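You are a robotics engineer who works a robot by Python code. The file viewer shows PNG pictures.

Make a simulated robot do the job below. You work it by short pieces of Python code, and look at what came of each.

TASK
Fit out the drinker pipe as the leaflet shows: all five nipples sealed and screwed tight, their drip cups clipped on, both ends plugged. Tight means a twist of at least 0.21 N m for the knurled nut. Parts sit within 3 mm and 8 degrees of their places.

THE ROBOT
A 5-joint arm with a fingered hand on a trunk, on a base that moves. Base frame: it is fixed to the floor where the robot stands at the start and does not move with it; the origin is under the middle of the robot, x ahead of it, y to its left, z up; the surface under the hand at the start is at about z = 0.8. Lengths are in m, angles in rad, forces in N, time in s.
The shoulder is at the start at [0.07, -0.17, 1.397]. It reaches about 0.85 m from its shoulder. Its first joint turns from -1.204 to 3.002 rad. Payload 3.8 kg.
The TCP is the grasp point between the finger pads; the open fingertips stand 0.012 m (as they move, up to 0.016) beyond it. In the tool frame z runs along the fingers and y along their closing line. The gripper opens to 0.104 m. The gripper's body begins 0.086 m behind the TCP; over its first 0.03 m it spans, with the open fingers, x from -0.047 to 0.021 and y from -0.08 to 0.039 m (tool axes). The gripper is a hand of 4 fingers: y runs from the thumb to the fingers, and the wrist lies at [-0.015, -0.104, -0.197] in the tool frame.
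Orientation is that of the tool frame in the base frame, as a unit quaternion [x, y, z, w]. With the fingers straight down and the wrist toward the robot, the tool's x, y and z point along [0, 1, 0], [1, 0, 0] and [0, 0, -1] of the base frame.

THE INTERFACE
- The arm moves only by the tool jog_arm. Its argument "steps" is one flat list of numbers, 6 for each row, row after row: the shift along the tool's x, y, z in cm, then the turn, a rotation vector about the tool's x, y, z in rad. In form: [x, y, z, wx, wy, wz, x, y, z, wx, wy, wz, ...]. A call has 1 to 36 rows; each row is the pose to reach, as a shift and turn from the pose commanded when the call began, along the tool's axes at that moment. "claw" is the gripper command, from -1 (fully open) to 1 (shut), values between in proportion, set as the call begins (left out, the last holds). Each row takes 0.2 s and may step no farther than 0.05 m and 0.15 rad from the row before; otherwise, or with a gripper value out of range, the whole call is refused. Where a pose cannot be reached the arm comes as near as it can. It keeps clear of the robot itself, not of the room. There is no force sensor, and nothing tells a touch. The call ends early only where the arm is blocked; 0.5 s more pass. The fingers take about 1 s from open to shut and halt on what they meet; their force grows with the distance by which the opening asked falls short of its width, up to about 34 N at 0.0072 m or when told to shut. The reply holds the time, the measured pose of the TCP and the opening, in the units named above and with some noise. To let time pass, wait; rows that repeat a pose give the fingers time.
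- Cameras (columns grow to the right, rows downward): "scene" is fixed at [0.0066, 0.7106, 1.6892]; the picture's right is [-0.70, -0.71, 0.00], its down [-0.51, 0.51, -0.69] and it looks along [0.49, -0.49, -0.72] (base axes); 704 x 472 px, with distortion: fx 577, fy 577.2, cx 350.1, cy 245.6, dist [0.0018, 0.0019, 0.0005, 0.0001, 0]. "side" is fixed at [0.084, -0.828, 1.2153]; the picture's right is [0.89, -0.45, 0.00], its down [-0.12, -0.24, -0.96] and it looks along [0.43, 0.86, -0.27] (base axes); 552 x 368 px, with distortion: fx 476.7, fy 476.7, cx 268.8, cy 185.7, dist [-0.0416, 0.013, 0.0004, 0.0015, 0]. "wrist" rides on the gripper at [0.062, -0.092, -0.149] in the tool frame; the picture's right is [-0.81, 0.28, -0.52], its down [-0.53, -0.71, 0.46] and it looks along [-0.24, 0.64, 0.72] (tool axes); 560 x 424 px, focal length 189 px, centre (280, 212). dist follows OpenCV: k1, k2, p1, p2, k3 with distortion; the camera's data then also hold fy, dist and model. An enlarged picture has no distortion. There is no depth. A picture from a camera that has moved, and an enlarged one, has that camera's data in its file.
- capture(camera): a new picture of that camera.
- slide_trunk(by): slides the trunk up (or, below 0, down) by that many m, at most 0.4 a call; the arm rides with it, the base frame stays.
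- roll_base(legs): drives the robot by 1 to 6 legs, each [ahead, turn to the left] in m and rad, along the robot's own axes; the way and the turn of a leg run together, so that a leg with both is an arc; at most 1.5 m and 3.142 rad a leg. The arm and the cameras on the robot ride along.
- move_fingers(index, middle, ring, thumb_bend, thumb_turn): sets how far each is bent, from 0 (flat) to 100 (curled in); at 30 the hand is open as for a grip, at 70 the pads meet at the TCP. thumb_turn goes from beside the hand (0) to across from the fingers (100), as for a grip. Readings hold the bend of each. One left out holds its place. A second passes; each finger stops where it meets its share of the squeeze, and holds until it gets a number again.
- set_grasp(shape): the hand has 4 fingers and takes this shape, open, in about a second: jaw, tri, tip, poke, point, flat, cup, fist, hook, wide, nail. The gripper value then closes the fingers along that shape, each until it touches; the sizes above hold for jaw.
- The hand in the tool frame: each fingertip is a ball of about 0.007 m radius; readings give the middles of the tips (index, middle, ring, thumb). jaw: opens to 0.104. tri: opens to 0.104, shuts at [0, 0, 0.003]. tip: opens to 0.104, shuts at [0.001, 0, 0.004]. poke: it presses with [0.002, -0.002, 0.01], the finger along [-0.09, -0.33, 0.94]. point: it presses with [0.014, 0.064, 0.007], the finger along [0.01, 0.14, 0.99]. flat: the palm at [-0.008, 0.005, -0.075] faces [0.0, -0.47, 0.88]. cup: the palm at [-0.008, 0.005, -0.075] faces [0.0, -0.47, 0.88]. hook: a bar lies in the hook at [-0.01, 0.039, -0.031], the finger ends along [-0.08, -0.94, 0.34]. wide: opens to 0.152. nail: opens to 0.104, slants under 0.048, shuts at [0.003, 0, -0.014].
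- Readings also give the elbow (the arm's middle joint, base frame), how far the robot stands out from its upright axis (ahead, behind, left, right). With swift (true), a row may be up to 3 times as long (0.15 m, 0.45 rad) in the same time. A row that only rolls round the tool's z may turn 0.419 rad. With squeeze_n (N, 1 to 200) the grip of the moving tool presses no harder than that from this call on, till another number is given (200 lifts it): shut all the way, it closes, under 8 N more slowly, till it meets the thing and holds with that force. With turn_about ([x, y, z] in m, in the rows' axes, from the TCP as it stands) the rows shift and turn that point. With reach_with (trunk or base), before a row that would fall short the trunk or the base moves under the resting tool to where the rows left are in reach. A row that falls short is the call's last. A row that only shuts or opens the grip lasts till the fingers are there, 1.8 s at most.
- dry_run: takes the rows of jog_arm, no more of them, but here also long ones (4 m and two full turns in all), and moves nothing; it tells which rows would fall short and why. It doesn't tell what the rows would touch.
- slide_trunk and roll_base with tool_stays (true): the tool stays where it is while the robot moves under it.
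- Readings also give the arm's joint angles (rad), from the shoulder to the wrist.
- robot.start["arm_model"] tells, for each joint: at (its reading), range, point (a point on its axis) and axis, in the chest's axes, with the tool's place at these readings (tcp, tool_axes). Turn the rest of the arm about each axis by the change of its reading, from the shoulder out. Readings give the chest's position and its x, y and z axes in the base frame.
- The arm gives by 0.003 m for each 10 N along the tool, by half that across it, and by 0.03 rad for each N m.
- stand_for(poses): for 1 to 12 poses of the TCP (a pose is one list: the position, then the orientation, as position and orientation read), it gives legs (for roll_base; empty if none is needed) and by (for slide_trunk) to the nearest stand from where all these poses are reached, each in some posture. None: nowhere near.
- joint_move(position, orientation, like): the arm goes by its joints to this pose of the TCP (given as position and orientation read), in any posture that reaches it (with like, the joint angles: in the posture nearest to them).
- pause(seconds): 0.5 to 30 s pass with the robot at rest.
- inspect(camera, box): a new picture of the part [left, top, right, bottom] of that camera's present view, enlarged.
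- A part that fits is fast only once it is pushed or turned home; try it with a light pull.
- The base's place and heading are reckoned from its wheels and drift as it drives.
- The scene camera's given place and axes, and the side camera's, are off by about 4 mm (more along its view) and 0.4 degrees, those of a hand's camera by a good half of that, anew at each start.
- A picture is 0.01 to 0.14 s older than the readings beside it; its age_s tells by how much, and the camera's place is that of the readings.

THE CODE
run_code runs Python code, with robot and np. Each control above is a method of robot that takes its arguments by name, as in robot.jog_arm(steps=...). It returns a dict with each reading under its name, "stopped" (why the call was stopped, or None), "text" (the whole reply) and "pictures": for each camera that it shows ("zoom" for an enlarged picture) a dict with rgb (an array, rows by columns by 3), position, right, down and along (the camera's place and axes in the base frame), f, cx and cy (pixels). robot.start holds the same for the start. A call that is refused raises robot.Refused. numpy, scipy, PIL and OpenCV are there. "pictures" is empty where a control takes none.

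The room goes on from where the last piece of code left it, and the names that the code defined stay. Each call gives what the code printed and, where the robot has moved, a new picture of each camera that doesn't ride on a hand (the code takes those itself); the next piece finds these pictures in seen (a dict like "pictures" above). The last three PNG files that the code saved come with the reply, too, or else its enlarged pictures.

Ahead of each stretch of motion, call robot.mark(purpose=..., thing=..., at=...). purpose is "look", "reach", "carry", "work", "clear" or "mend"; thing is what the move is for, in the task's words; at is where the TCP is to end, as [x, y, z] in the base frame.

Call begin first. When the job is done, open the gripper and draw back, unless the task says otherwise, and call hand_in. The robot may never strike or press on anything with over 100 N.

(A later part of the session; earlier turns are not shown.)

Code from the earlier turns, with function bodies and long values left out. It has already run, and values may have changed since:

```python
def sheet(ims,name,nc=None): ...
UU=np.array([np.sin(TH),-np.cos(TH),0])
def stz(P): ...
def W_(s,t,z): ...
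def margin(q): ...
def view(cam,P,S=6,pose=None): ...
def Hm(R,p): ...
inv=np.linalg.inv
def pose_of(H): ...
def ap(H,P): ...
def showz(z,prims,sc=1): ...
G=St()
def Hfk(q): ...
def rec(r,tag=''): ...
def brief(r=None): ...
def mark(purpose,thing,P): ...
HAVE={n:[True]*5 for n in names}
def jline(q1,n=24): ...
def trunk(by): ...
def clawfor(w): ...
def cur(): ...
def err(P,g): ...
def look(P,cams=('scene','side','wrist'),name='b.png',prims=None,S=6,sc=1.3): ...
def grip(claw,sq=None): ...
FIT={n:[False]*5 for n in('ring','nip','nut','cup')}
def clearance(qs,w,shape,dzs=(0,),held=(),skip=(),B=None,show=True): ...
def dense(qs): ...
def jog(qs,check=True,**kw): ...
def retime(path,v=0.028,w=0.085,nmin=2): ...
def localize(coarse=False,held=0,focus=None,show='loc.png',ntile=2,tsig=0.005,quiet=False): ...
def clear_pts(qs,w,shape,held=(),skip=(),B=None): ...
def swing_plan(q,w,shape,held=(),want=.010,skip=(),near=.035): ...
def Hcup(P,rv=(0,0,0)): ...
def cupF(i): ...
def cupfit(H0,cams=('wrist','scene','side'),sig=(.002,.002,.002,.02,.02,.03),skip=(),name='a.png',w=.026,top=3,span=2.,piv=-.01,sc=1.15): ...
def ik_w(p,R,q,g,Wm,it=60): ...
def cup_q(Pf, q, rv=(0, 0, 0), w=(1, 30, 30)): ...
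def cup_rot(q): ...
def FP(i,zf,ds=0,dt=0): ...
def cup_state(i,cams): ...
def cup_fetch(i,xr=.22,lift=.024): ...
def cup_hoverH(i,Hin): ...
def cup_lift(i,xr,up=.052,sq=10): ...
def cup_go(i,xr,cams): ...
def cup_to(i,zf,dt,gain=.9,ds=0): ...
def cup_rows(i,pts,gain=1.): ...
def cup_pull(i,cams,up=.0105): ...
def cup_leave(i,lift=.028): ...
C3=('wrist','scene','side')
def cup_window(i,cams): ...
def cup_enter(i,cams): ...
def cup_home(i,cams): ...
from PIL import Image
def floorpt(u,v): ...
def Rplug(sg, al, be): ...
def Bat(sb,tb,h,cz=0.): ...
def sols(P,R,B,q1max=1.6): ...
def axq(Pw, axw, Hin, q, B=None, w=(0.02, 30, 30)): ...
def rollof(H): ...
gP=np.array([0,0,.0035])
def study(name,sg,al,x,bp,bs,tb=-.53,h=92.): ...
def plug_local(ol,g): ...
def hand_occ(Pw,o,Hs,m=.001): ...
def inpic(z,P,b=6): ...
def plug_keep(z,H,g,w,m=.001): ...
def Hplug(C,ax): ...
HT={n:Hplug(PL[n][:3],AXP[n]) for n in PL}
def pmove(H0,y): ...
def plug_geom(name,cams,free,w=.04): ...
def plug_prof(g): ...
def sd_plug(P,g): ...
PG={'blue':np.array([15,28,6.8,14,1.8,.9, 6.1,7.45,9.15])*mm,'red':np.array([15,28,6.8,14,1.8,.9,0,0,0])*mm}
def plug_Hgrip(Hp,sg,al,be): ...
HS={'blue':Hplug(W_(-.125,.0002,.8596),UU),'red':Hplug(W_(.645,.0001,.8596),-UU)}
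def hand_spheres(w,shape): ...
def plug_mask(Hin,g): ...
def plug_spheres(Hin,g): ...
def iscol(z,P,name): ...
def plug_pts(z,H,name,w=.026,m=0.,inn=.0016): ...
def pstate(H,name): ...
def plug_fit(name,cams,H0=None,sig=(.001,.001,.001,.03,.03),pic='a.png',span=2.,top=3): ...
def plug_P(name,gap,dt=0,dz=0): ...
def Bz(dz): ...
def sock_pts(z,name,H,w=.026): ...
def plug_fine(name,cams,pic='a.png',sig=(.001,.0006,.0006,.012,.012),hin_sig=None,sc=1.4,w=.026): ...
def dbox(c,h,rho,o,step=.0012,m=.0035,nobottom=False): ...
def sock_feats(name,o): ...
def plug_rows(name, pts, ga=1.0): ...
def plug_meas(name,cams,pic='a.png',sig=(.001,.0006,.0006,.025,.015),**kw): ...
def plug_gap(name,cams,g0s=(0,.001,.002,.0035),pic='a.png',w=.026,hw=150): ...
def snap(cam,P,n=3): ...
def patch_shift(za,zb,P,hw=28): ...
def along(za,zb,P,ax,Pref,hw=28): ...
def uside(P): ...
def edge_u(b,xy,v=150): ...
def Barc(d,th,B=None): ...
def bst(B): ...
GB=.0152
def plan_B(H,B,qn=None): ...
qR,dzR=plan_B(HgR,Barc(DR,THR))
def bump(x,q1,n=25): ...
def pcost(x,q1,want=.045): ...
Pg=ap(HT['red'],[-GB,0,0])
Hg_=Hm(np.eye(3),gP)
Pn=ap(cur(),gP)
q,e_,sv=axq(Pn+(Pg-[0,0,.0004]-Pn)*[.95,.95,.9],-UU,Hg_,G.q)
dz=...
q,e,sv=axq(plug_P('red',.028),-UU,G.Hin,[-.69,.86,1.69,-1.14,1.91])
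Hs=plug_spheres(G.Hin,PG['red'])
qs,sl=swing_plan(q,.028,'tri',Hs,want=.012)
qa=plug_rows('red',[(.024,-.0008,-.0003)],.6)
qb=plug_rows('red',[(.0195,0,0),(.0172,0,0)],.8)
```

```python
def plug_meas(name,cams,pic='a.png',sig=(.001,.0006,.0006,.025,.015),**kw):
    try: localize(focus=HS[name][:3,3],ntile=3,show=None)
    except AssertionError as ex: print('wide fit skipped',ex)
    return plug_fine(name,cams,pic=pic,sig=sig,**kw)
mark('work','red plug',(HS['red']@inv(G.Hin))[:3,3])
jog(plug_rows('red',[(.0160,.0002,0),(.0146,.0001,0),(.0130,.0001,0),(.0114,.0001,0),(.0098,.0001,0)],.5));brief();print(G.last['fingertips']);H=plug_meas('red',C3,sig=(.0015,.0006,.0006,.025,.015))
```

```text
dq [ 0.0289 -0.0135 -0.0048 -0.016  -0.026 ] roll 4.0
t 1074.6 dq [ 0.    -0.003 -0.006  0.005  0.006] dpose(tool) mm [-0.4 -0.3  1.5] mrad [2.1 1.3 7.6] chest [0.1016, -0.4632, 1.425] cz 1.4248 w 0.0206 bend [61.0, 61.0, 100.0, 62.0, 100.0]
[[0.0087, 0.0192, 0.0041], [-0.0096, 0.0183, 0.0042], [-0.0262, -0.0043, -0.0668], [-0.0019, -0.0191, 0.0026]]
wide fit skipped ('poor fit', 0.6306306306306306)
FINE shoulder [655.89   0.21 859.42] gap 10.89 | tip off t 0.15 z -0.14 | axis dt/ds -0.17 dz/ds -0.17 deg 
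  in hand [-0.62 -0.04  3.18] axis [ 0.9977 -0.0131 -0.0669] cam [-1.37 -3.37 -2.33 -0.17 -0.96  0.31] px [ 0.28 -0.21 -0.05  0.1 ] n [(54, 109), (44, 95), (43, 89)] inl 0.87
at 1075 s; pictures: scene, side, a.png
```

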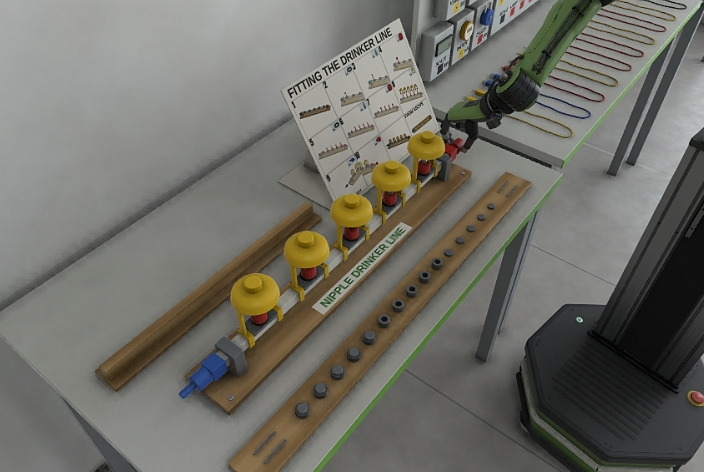

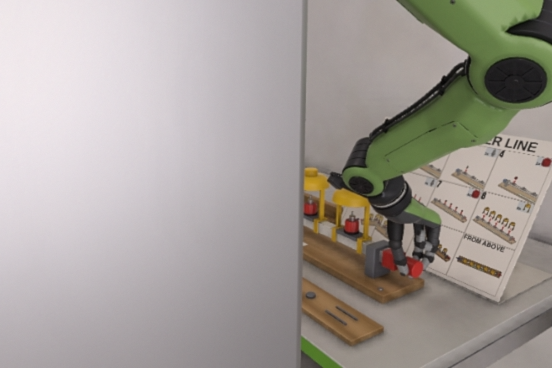

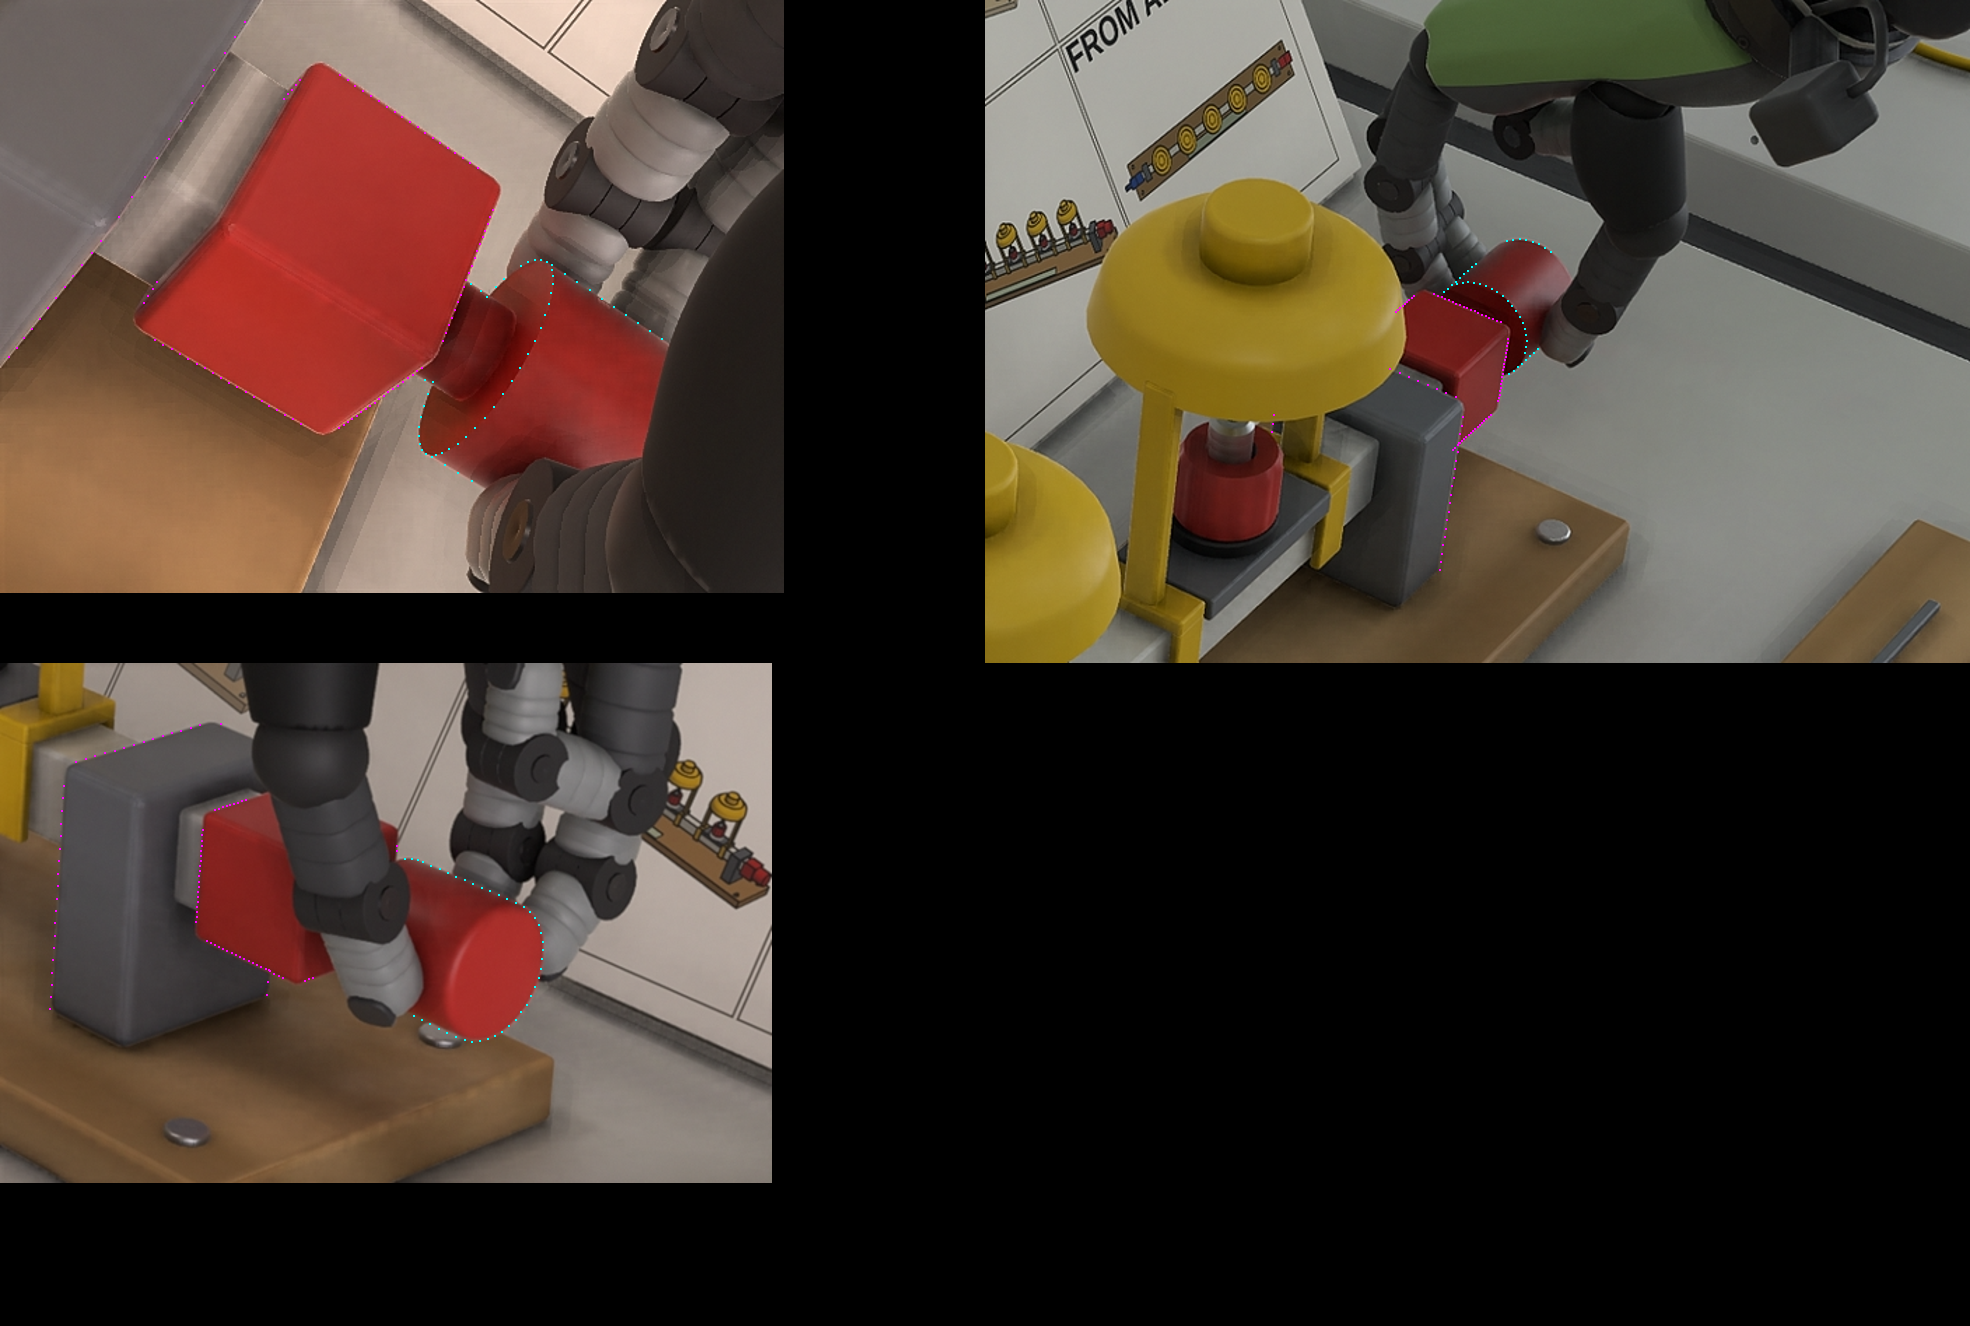

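```python
G.Bfree=G.B.copy();G.Hfree=G.Hin.copy()
def red_rows(gs):
    B,Hn=G.B,G.Hin;G.B,G.Hin=G.Bfree,G.Hfree
    try: return plug_rows('red',[(g,0,0) for g in gs],1.)
    finally: G.B,G.Hin=B,Hn
jog(red_rows([.009,.0065,.004,.0015,-.001,-.003,-.0045]),squeeze_n=34);brief();print(G.last['fingertips'])
H=plug_gap('red',('side','scene'),g0s=(0,.001,.002,.003,.0045,.006),hw=150)
```

```text
dq [ 0.0544 -0.022  -0.0141 -0.0227 -0.0496] roll 4.1
t 1076.4 dq [-0.008  0.    -0.006  0.004  0.012] dpose(tool) mm [-6.9  1.7  2.4] mrad [-0.7 -4.8 11.7] chest [0.1012, -0.4652, 1.4249] cz 1.4248 w 0.0191 bend [62.0, 62.0, 100.0, 62.0, 100.0]
[[0.006, 0.0182, 0.0031], [-0.0099, 0.0176, 0.0042], [-0.0262, -0.0043, -0.0668], [-0.0035, -0.0199, 0.0029]]
  start 0.0 -> gap -0.58 [-0.47 -0.39  3.81 10.83] n 38 inl 0.76
  start 1.0 -> gap -0.23 [-0.58 -0.43  2.82 10.96] n 43 inl 0.72
  start 2.0 -> gap 4.61 [-0.38 -0.16 -0.52 17.01] n 71 inl 0.86
  start 3.0 -> gap 4.62 [-0.41 -0.17 -2.53 16.35] n 74 inl 0.86
  start 4.5 -> gap 4.61 [-0.4  -0.15 -2.94 16.9 ] n 79 inl 0.86
  start 6.0 -> gap 4.61 [-0.4  -0.16 -1.99 16.09] n 79 inl 0.85
GAP shoulder [649.61   0.5  859.45] gap 4.61 | tip off t 0.17 z -0.11 | axis dt/ds 0.97 dz/ds -0.17 deg
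at 1076 s; pictures: scene, side, a.png
```

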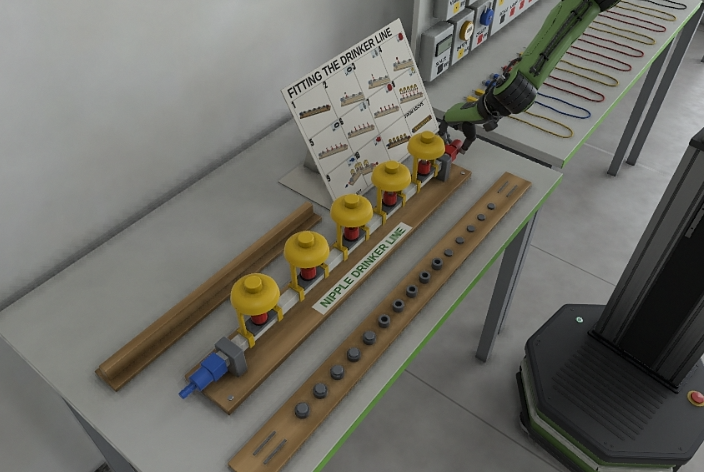

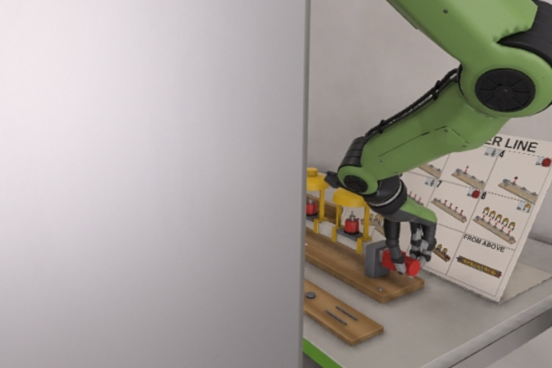

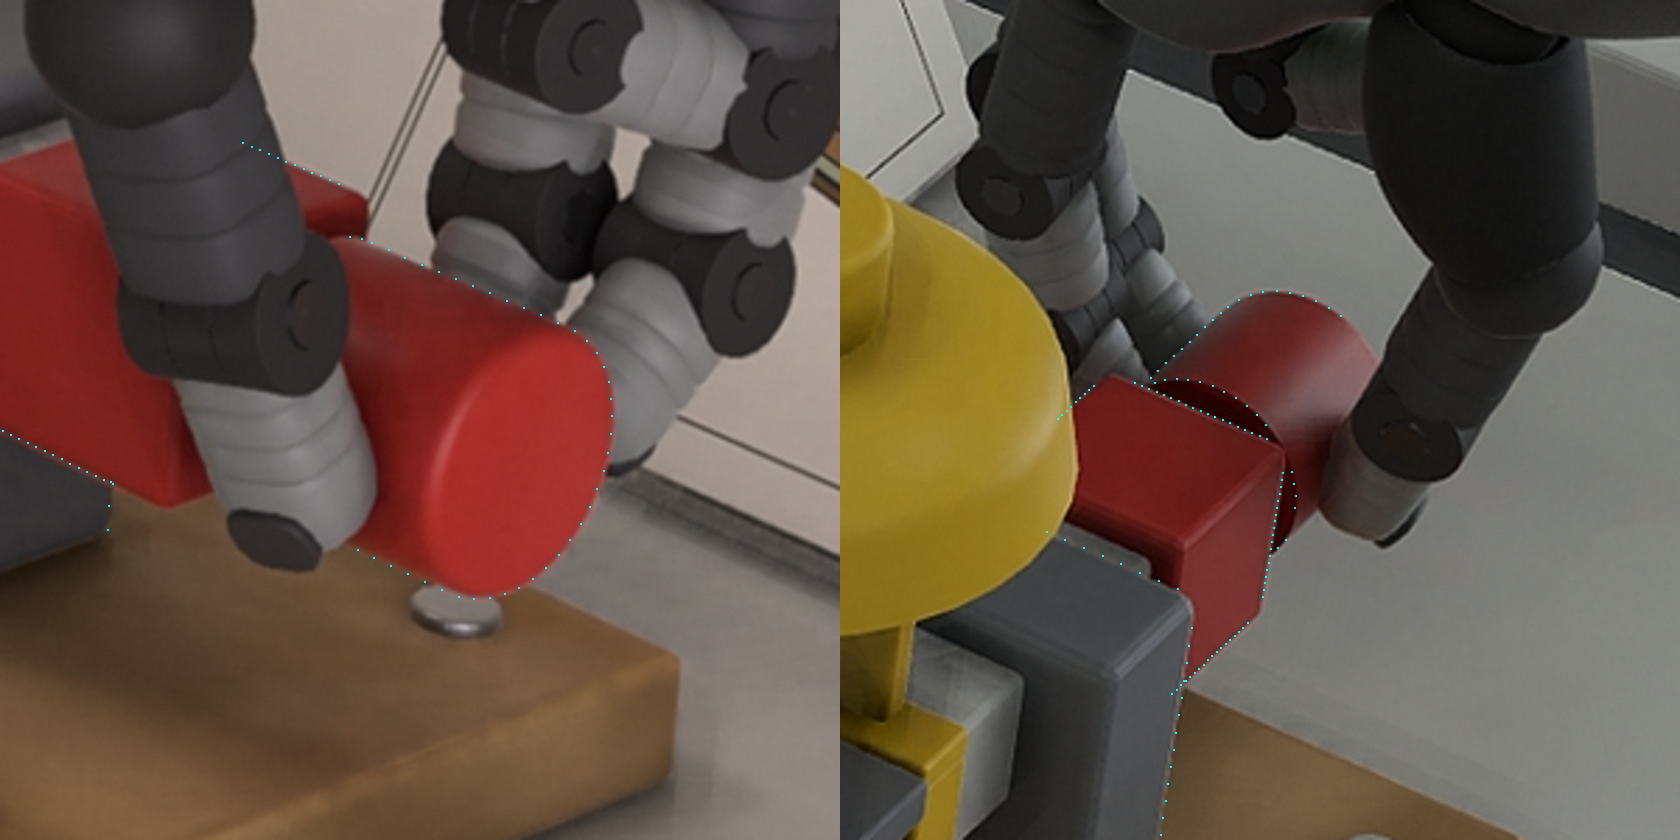

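```python
jog(red_rows([-.0062,-.0078,-.0092]));brief();print(G.last['fingertips'])
H=plug_gap('red',('side','scene'),g0s=(0,.001,.002,.003,.0045),hw=150)
```

```text
dq [ 0.0166 -0.0068 -0.0051 -0.0061 -0.0137] roll 4.0
t 1077.3 dq [-0.015  0.002 -0.007  0.003  0.011] dpose(tool) mm [-8.7  2.2  3.2] mrad [ -1.3 -10.9  10.3] chest [0.1012, -0.4657, 1.4249] cz 1.4248 w 0.019 bend [62.0, 62.0, 100.0, 62.0, 100.0]
[[0.006, 0.0182, 0.0031], [-0.0118, 0.0179, 0.0043], [-0.0262, -0.0043, -0.0668], [-0.0042, -0.0208, 0.0029]]
  start 0.0 -> gap -1.08 [-0.32 -0.04  6.01 12.36] n 34 inl 0.76
  start 1.0 -> gap 0.24 [-0.5  -0.29 12.96 11.24] n 41 inl 0.59
  start 2.0 -> gap 3.65 [-0.44 -0.08  4.8  14.88] n 67 inl 0.87
  start 3.0 -> gap 3.63 [-0.46 -0.06  4.59 13.79] n 70 inl 0.84
  start 4.5 -> gap 3.61 [-0.5  -0.05  4.14 11.86] n 73 inl 0.82
GAP shoulder [648.61   0.6  859.55] gap 3.61 | tip off t 0.34 z -0.11 | axis dt/ds 0.68 dz/ds 0.24 deg
at 1077 s; pictures: scene, side, a.png
```

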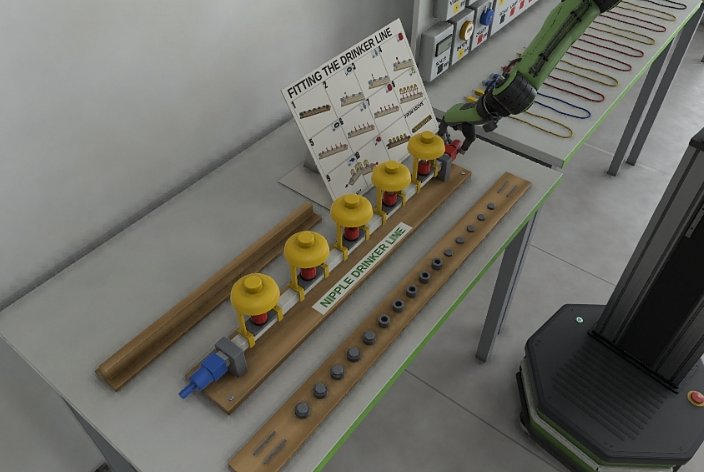

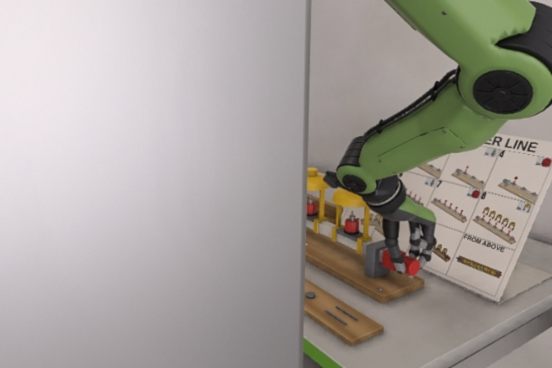

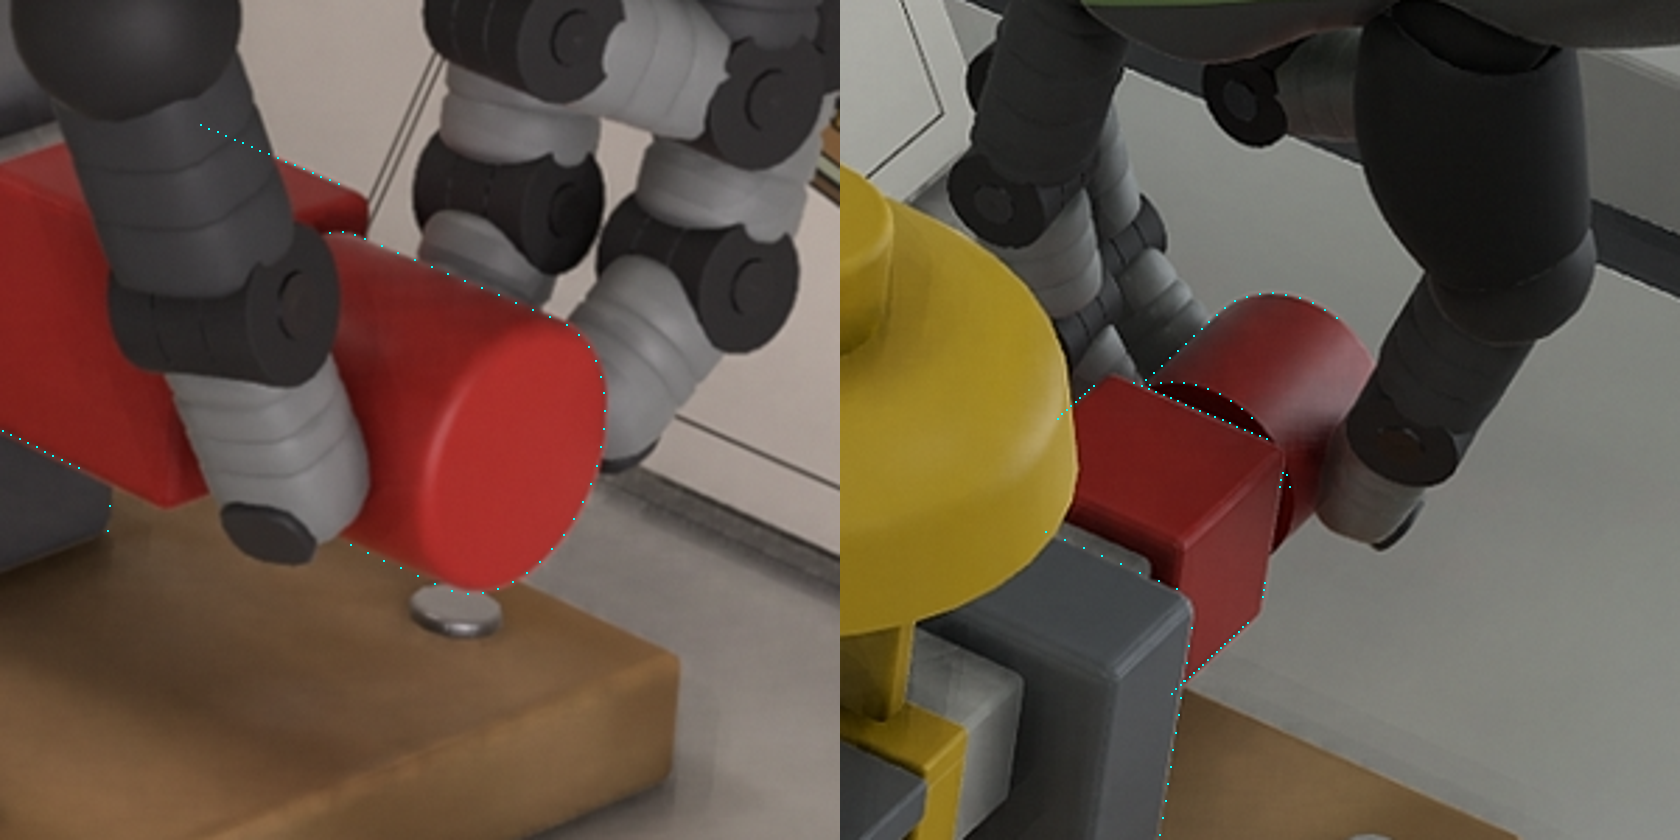

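```python
jog(red_rows([-.0108,-.0123,-.0137]));brief();print(G.last['fingertips'])
H=plug_gap('red',('side','scene'),g0s=(0,.001,.002,.003),hw=150)
```

```text
dq [ 0.0159 -0.0064 -0.0051 -0.0057 -0.0131] roll 4.0
t 1077.9 dq [-0.017  0.004 -0.005  0.003  0.014] dpose(tool) mm [-8.1  1.2  3.6] mrad [  0.8 -11.1  10.5] chest [0.1012, -0.4668, 1.4251] cz 1.4248 w 0.0191 bend [62.0, 62.0, 100.0, 62.0, 100.0]
[[0.006, 0.0182, 0.0031], [-0.0128, 0.018, 0.0031], [-0.0262, -0.0043, -0.0668], [-0.0032, -0.0196, 0.0029]]
  start 0.0 -> gap -0.30 [ 0.02  0.06 -7.89 -0.55] n 62 inl 0.77
  start 1.0 -> gap -0.32 [-0.    0.02 -4.96 -0.73] n 65 inl 0.74
  start 2.0 -> gap -0.27 [ 0.06  0.08 -9.8   0.46] n 68 inl 0.76
  start 3.0 -> gap 2.32 [-0.05  0.04 -3.18 -2.87] n 39 inl 0.44
GAP shoulder [644.73   0.04 859.68] gap -0.27 | tip off t -0.06 z 0.21 | axis dt/ds 0.03 dz/ds -0.56 deg
at 1078 s; pictures: scene, side, a.png
```

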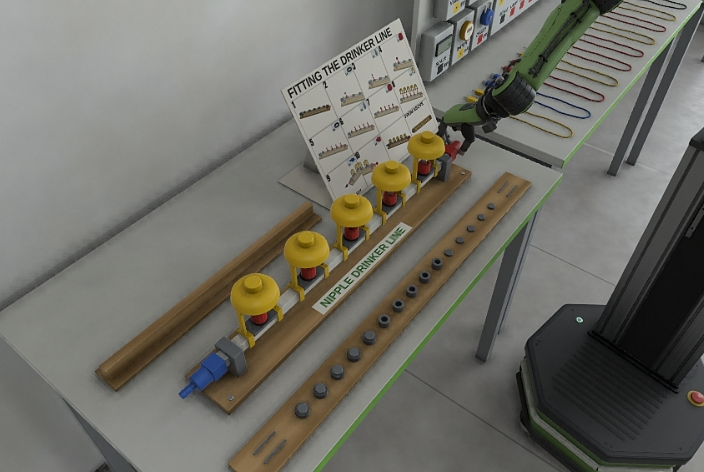

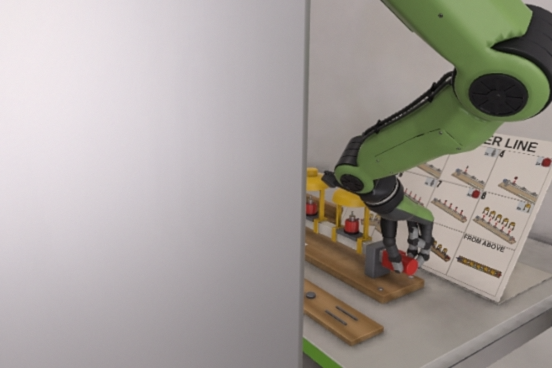

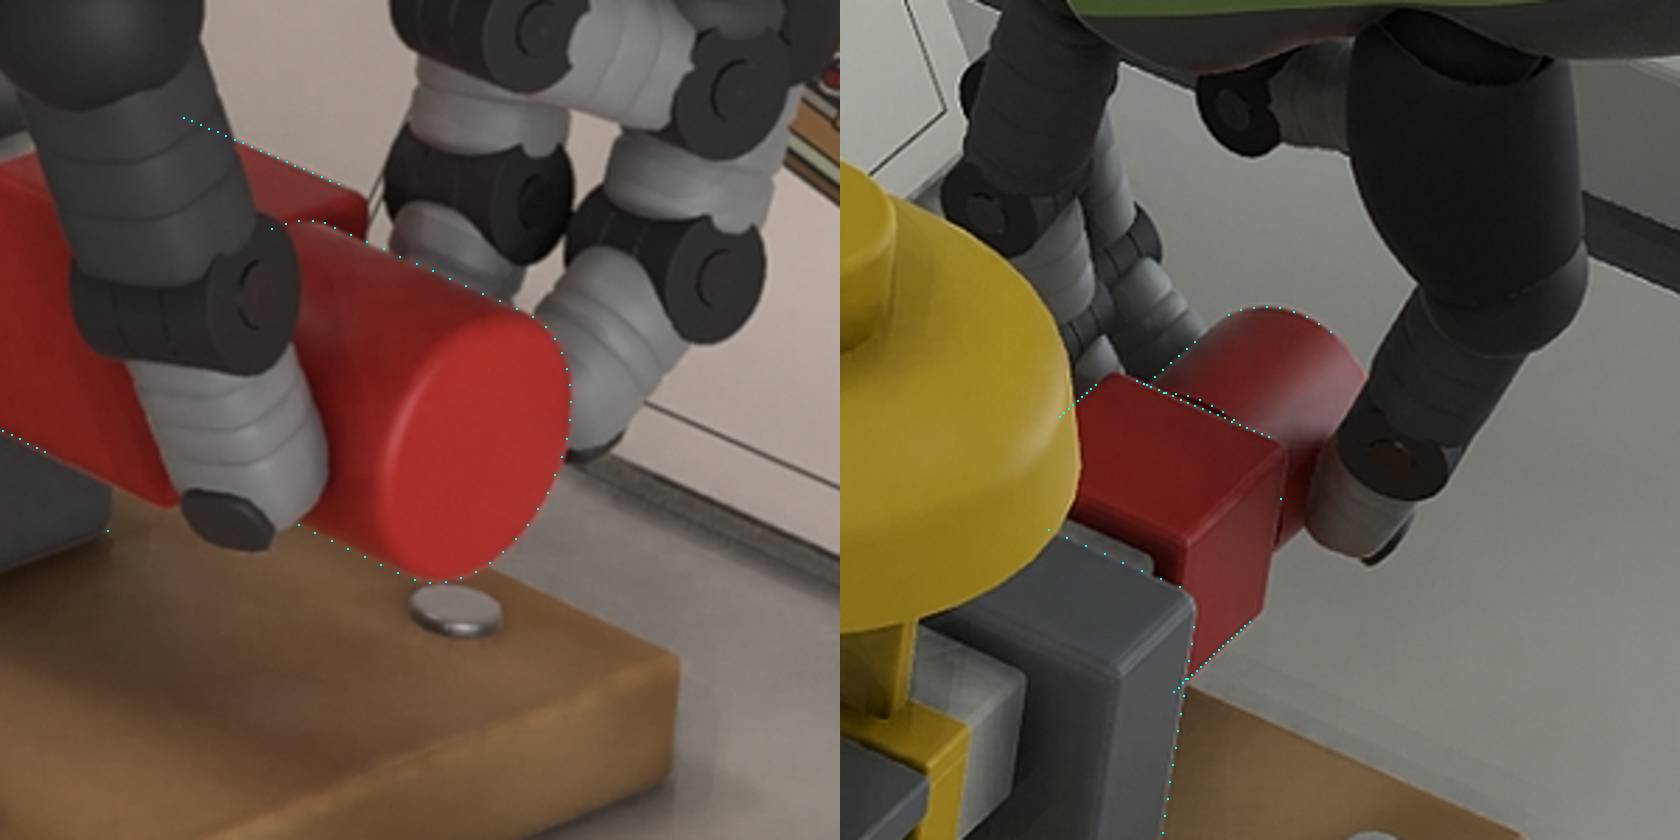

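```python
Pvr=ap(HS['red'],[-.012,0,0]);Pbr=ap(HS['red'],[-.028,0,-.010]);Prr=W_(.645,.04,.816);Prr=W_(.6455,-.04,.816)
za=snap('side',Pvr)
jog(red_rows([-.010,-.006,-.002,.001,.0035,.0055]),squeeze_n=10);brief();print(G.last['fingertips'])
zb=snap('side',Pvr);along(za,zb,Pbr,-UU,Prr,hw=22)
H=plug_gap('red',('side','scene'),g0s=(0,.001,.003),hw=150)
```

```text
dq [-0.0677  0.0276  0.0203  0.0255  0.0563] roll 4.2
t 1079.5 dq [ 0.002 -0.    -0.004  0.009  0.003] dpose(tool) mm [ 1.2 -0.4  0.6] mrad [2.4 6.8 0.8] chest [0.1006, -0.4613, 1.425] cz 1.4248 w 0.0218 bend [61.0, 61.0, 100.0, 62.0, 100.0]
[[0.0092, 0.019, 0.0042], [-0.0093, 0.0188, 0.0034], [-0.0262, -0.0043, -0.0668], [0.0004, -0.0208, 0.0042]]
moved in by -0.01 mm, across 0.01 (ref [-0.01 -0.  ] px, corr 1.00 1.00)
  start 0.0 -> gap -0.24 [ 0.06  0.04 -7.84  0.99] n 62 inl 0.74
  start 1.0 -> gap -0.41 [-0.25 -0.16 -1.25 -8.31] n 65 inl 0.77
  start 3.0 -> gap -0.01 [-0.07 -0.05 -9.01 -0.85] n 55 inl 0.69
GAP shoulder [644.59   0.35 859.44] gap -0.41 | tip off t 0.37 z -0.14 | axis dt/ds -0.48 dz/ds -0.07 deg
at 1080 s; pictures: scene, side, a.png
```

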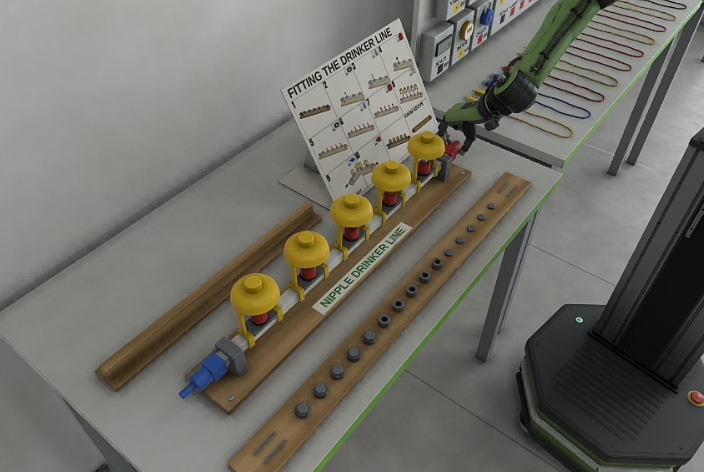

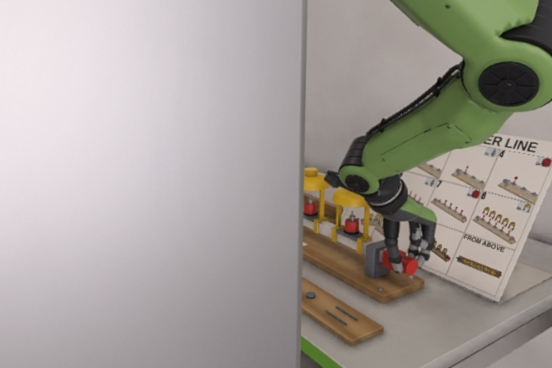

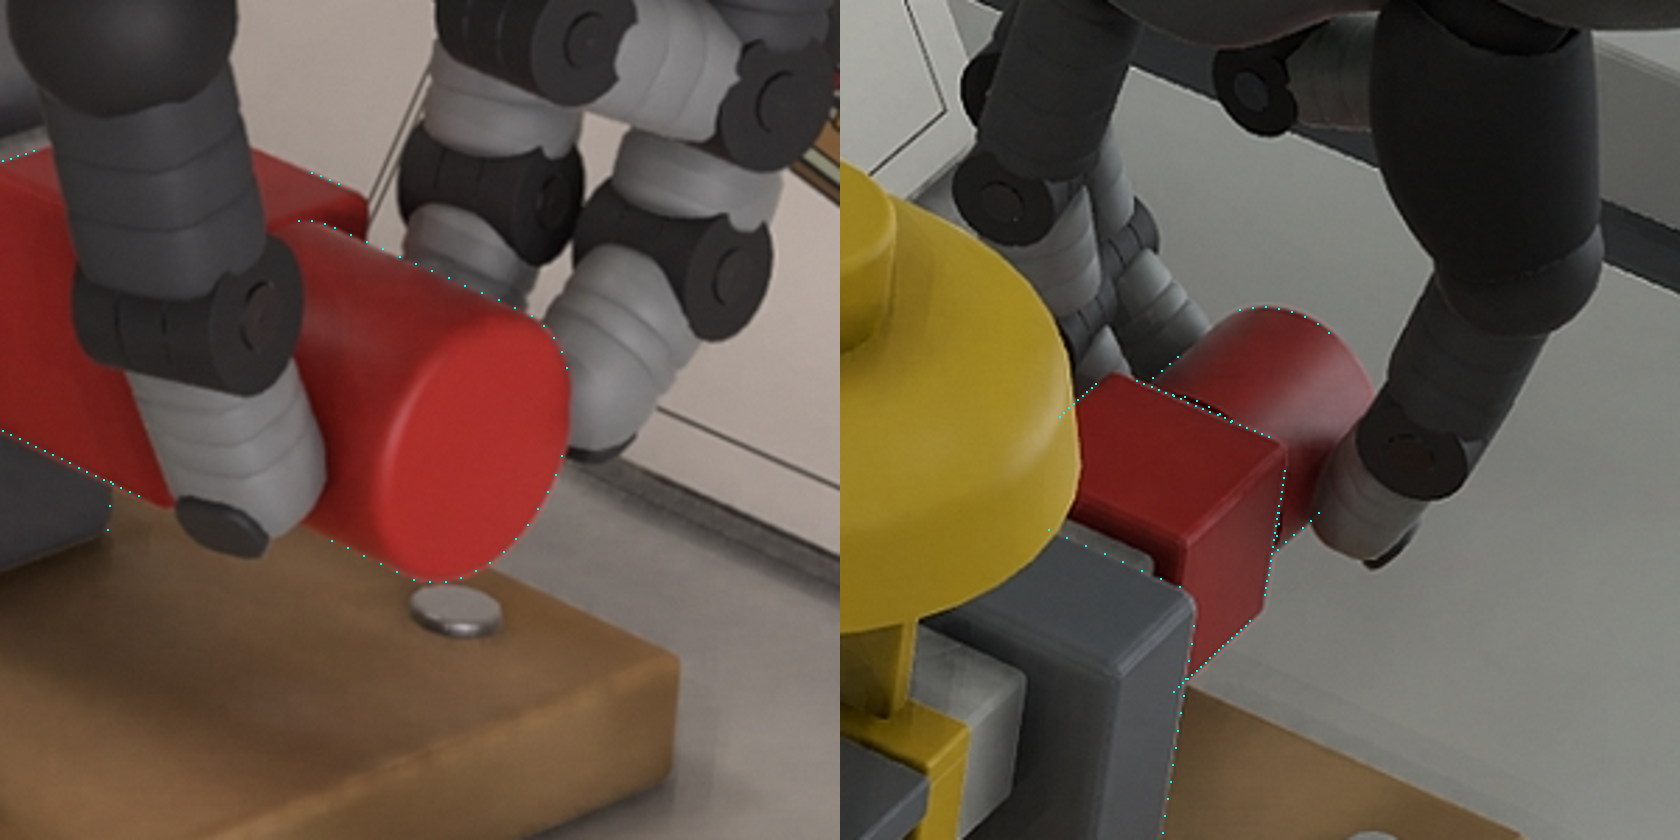

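```python
G.B=G.Bfree.copy();G.mpts=None;up=1.482-G.cz
mark('clear','red plug',(Bz(up)@Hfk(qR))[:3,3]);grip(clawfor(.05),18);FIT['plug']['red']=True
c=clearance([G.q],.046,'tri',dzs=np.linspace(0,up,20));assert c>.003
trunk(up)
qs=retime(jline(qR,30));cl,nm=clear_pts(dense(qs),.104,'tri');print(len(qs),np.round(cl.min(),4),nm[cl.argmin()],[round(float((G.B@Hfk(k))[2,3]),3) for k in qs]);assert cl.min()>.02
jog(qs,claw=-1);brief();localize(ntile=3,show=None);print(stz(cur()[:3,3]))
H=plug_gap('red',('side','scene','wrist'),g0s=(0,.001),hw=120)
```

```text
grip t 1081.1 w 0.0496 bend [51.0, 51.0, 95.0, 52.0, 100.0] tips [[0.0091, 0.032, 0.0043], [-0.0089, 0.0321, 0.0039], [-0.0252, -0.0073, -0.0563], [-0.0004, -0.0329, 0.0028]]
clearance [('skR0', 11.8, 0), ('pipe', 33.8, 0), ('board0', 34.4, 0)]
8 0.0495 skR0 [0.924, 0.933, 0.944, 0.957, 0.971, 0.986, 0.998, 1.003]
t 1084.3 dq [-0.003  0.001  0.002 -0.004  0.012] dpose(tool) mm [-1.6  1.2  0.2] mrad [-0.  -0.8  8.2] chest [0.1, -0.4627, 1.4808] cz 1.4820 w 0.097 bend [31.0, 30.0, 95.0, 34.0, 98.0]
loc: tcp stz [ 0.6594 -0.1501  1.0047] vs pred mm [1.66 0.83 2.01] dyaw 3.0 tilt [-3.1 -4.2] n 712 inl 0.73 med 0.33
[ 0.6594 -0.1501  1.0047]
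  start 0.0 -> gap -0.21 [  0.02   0.02 -12.19  -3.65] n 158 inl 0.75
  start 1.0 -> gap -0.23 [  0.03   0.   -12.2   -1.96] n 173 inl 0.73
GAP shoulder [644.77   0.07 859.6 ] gap -0.23 | tip off t -0.00 z 0.17 | axis dt/ds -0.11 dz/ds -0.70 deg
at 1086 s; pictures: scene, side, a.png
```

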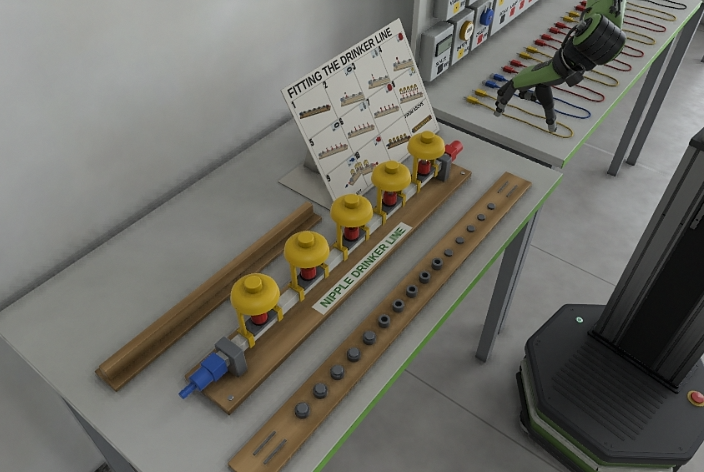

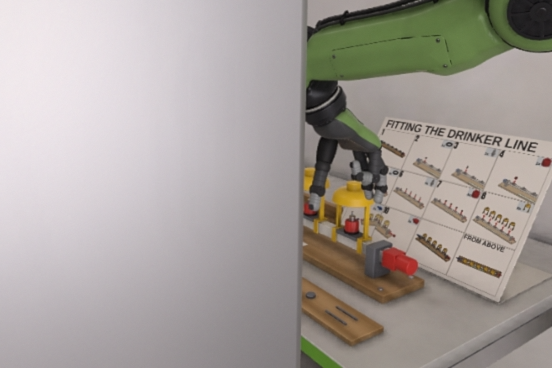

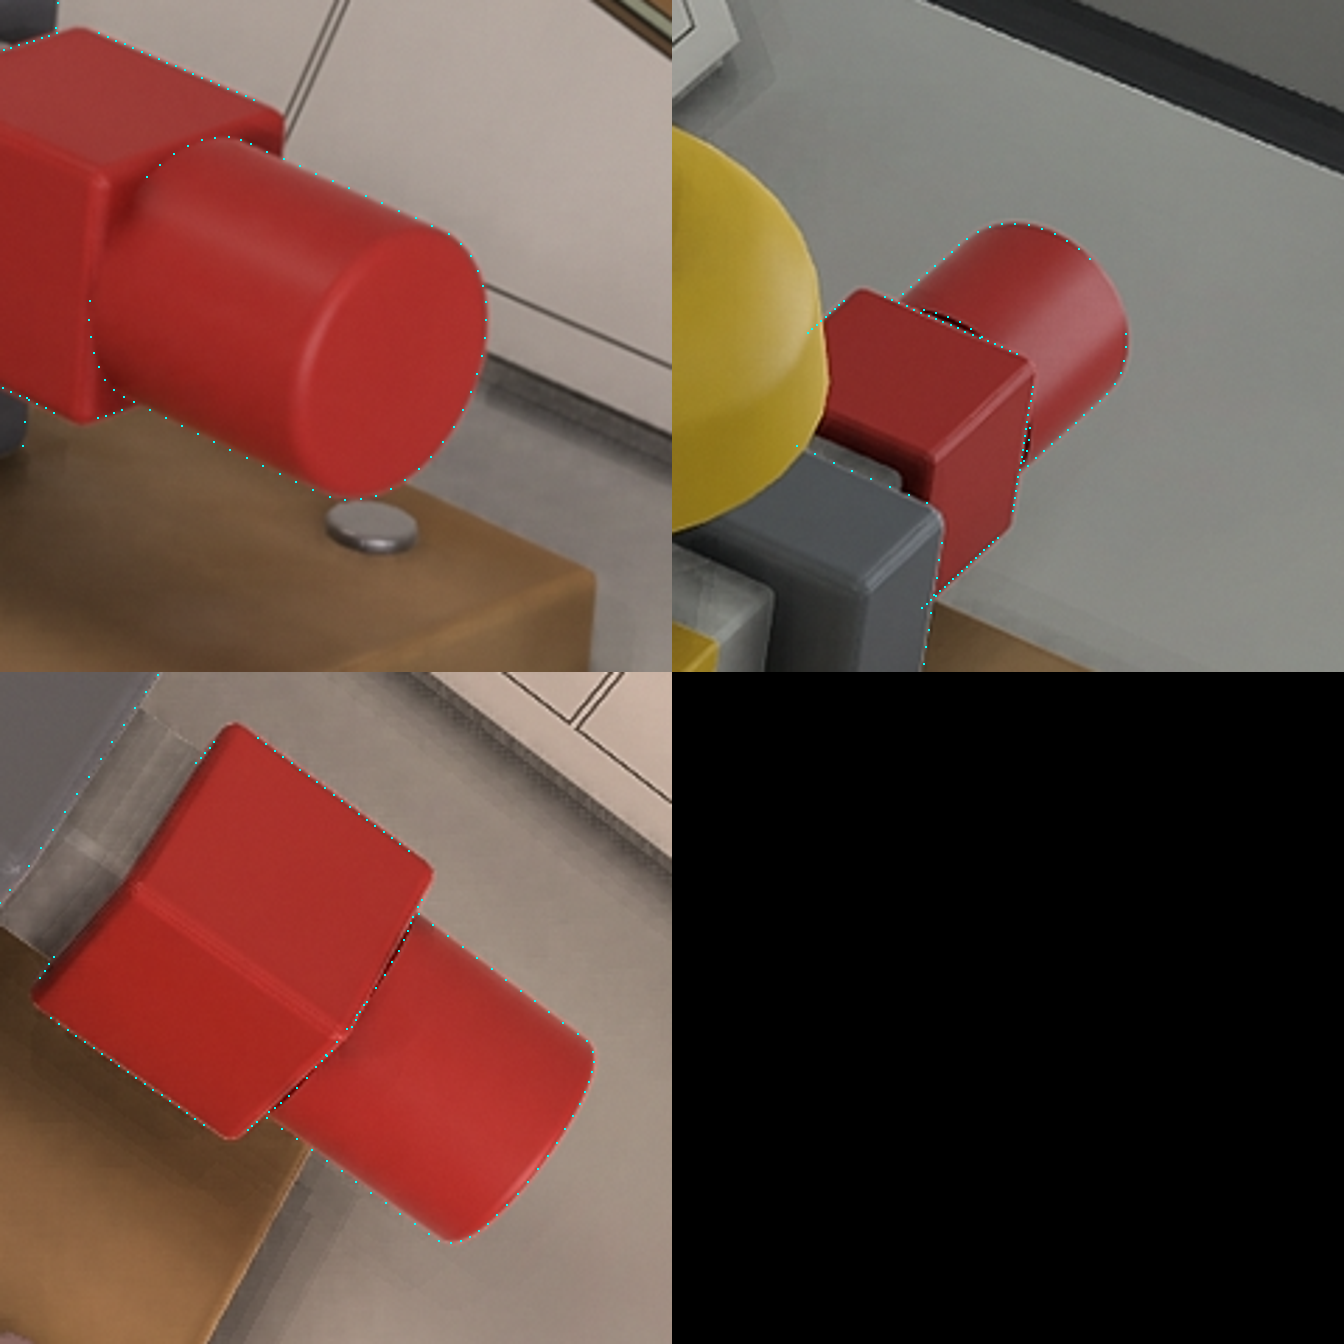

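```python
rec(robot.pause(seconds=3));Hin_keep=G.Hin
for i in range(5):
    cupfit(Hcup(cupF(i)),('scene',) if i<3 else ('scene','wrist'),sig=(.001,.001,.0007,.01,.01,.01),name=None,skip=(('F',i),),w=.1)
H=plug_gap('blue',('scene',),g0s=(0,),pic=None);H=plug_gap('red',('side','scene'),g0s=(0,),pic=None)
ims=[showz(view('scene',W_(.13*i,0,.905),6),[],1.) for i in range(5)]+[showz(view('wrist',W_(.50,0,.89),3,pose_of(cur()@G.X)),[],1.1)]
sheet(ims,'a.png',3)
now=robot.capture(camera='scene')['pictures']['scene']['rgb'];st=robot.start['pictures']['scene']['rgb']
d=np.clip(np.abs(now.astype(float)/now.mean()-st.astype(float)/st.mean()).max(2)*400,0,255).astype(np.uint8)
sheet([Image.fromarray(now).resize((1056,708)),Image.fromarray(d).convert('RGB').resize((1056,708))],'b.png',2)
z1=robot.inspect(camera='scene',box=[150,100,500,430])['pictures']['zoom'];Image.fromarray(z1['rgb']).resize((int(z1['rgb'].shape[1]*1.8),int(z1['rgb'].shape[0]*1.8)),Image.LANCZOS).save('c.png')
```

```text
cup top [  0.2  -0.2 976.2] rot s,t,z deg [0.06 0.01 0.24] feet [-35.85  -0.17 846.53] [ 36.15   0.12 846.52] n 115/120 inl 0.78
cup top [130.2  -0.2 976.3] rot s,t,z deg [0.06 0.06 0.57] feet [ 94.03  -0.43 846.65] [166.03   0.29 846.58] n 117/118 inl 0.92
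cup top [260.1  -0.2 976.5] rot s,t,z deg [0.05 0.09 0.1 ] feet [223.91  -0.19 846.85] [295.91  -0.06 846.73] n 118/119 inl 0.95
cup top [390.1  -0.  976.5] rot s,t,z deg [-0.01 -0.04 -0.25] feet [354.19   0.11 846.73] [426.19  -0.21 846.79] n 242/246 inl 0.88
cup top [520.3   0.  976.4] rot s,t,z deg [-0.01 -0.02  0.23] feet [484.33  -0.13 846.69] [556.33   0.16 846.71] n 245/250 inl 0.84
  start 0.0 -> gap 0.18 [ 0.21  0.01 11.92 -1.25] n 91 inl 0.74
GAP shoulder [-125.18    0.41  859.61] gap 0.18 | tip off t 0.19 z -0.15 | axis dt/ds -0.07 dz/ds -0.68 deg
  start 0.0 -> gap -0.12 [  0.14   0.04 -11.41  -2.01] n 104 inl 0.76
GAP shoulder [644.88  -0.04 859.64] gap -0.12 | tip off t -0.11 z 0.19 | axis dt/ds -0.12 dz/ds -0.65 deg
at 1108 s; pictures: scene, side, c.png
```

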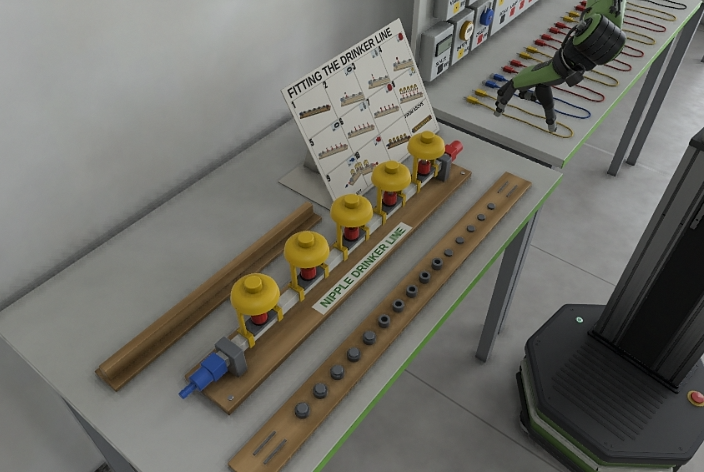

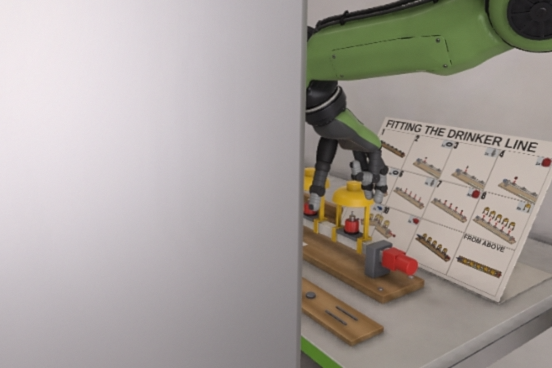

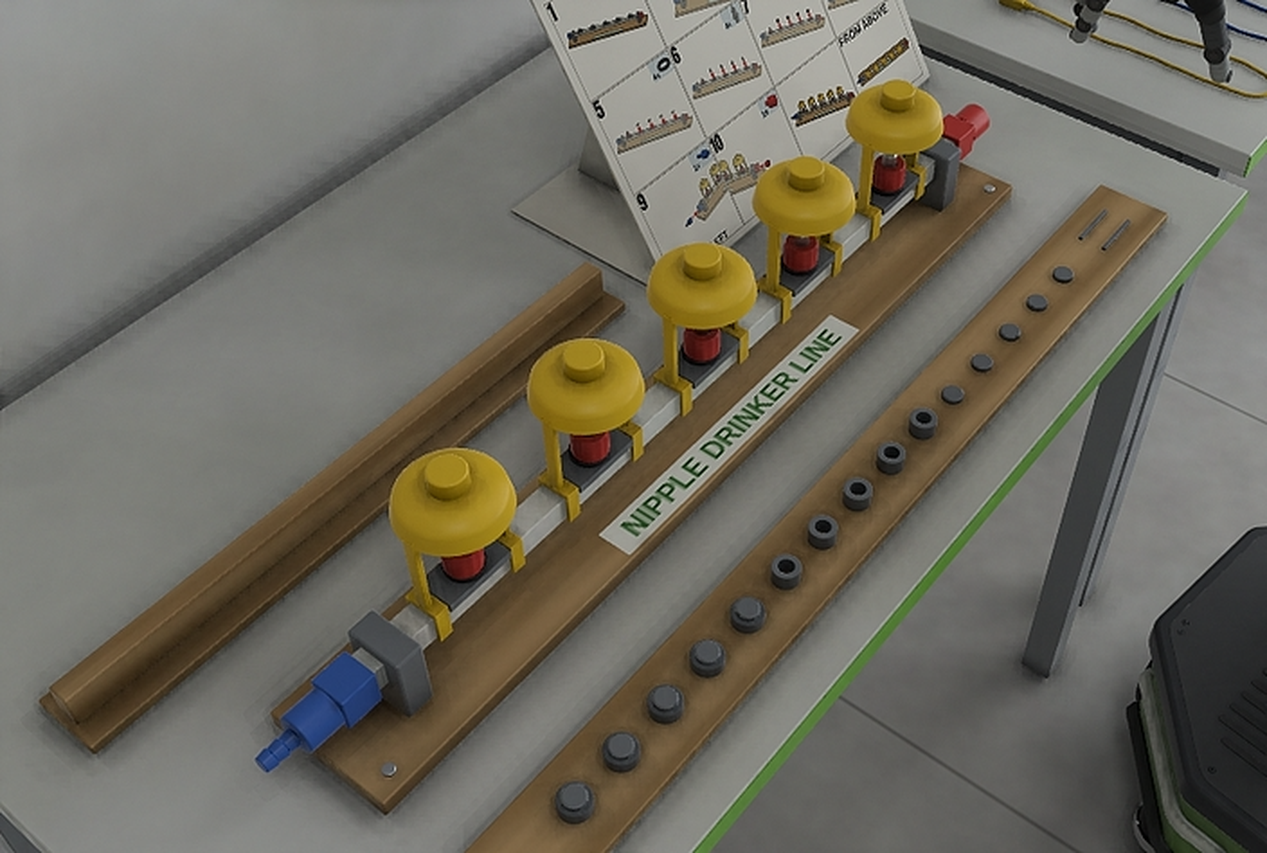

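```python
sheet(ims,'a2.png',3)
sheet([Image.fromarray(now),Image.fromarray(d).convert('RGB')],'b2.png',2)
print(G.last['grip_width'],G.last['time'])
```

```text
0.097 1091.2
at 1108 s; pictures: b2.png
```

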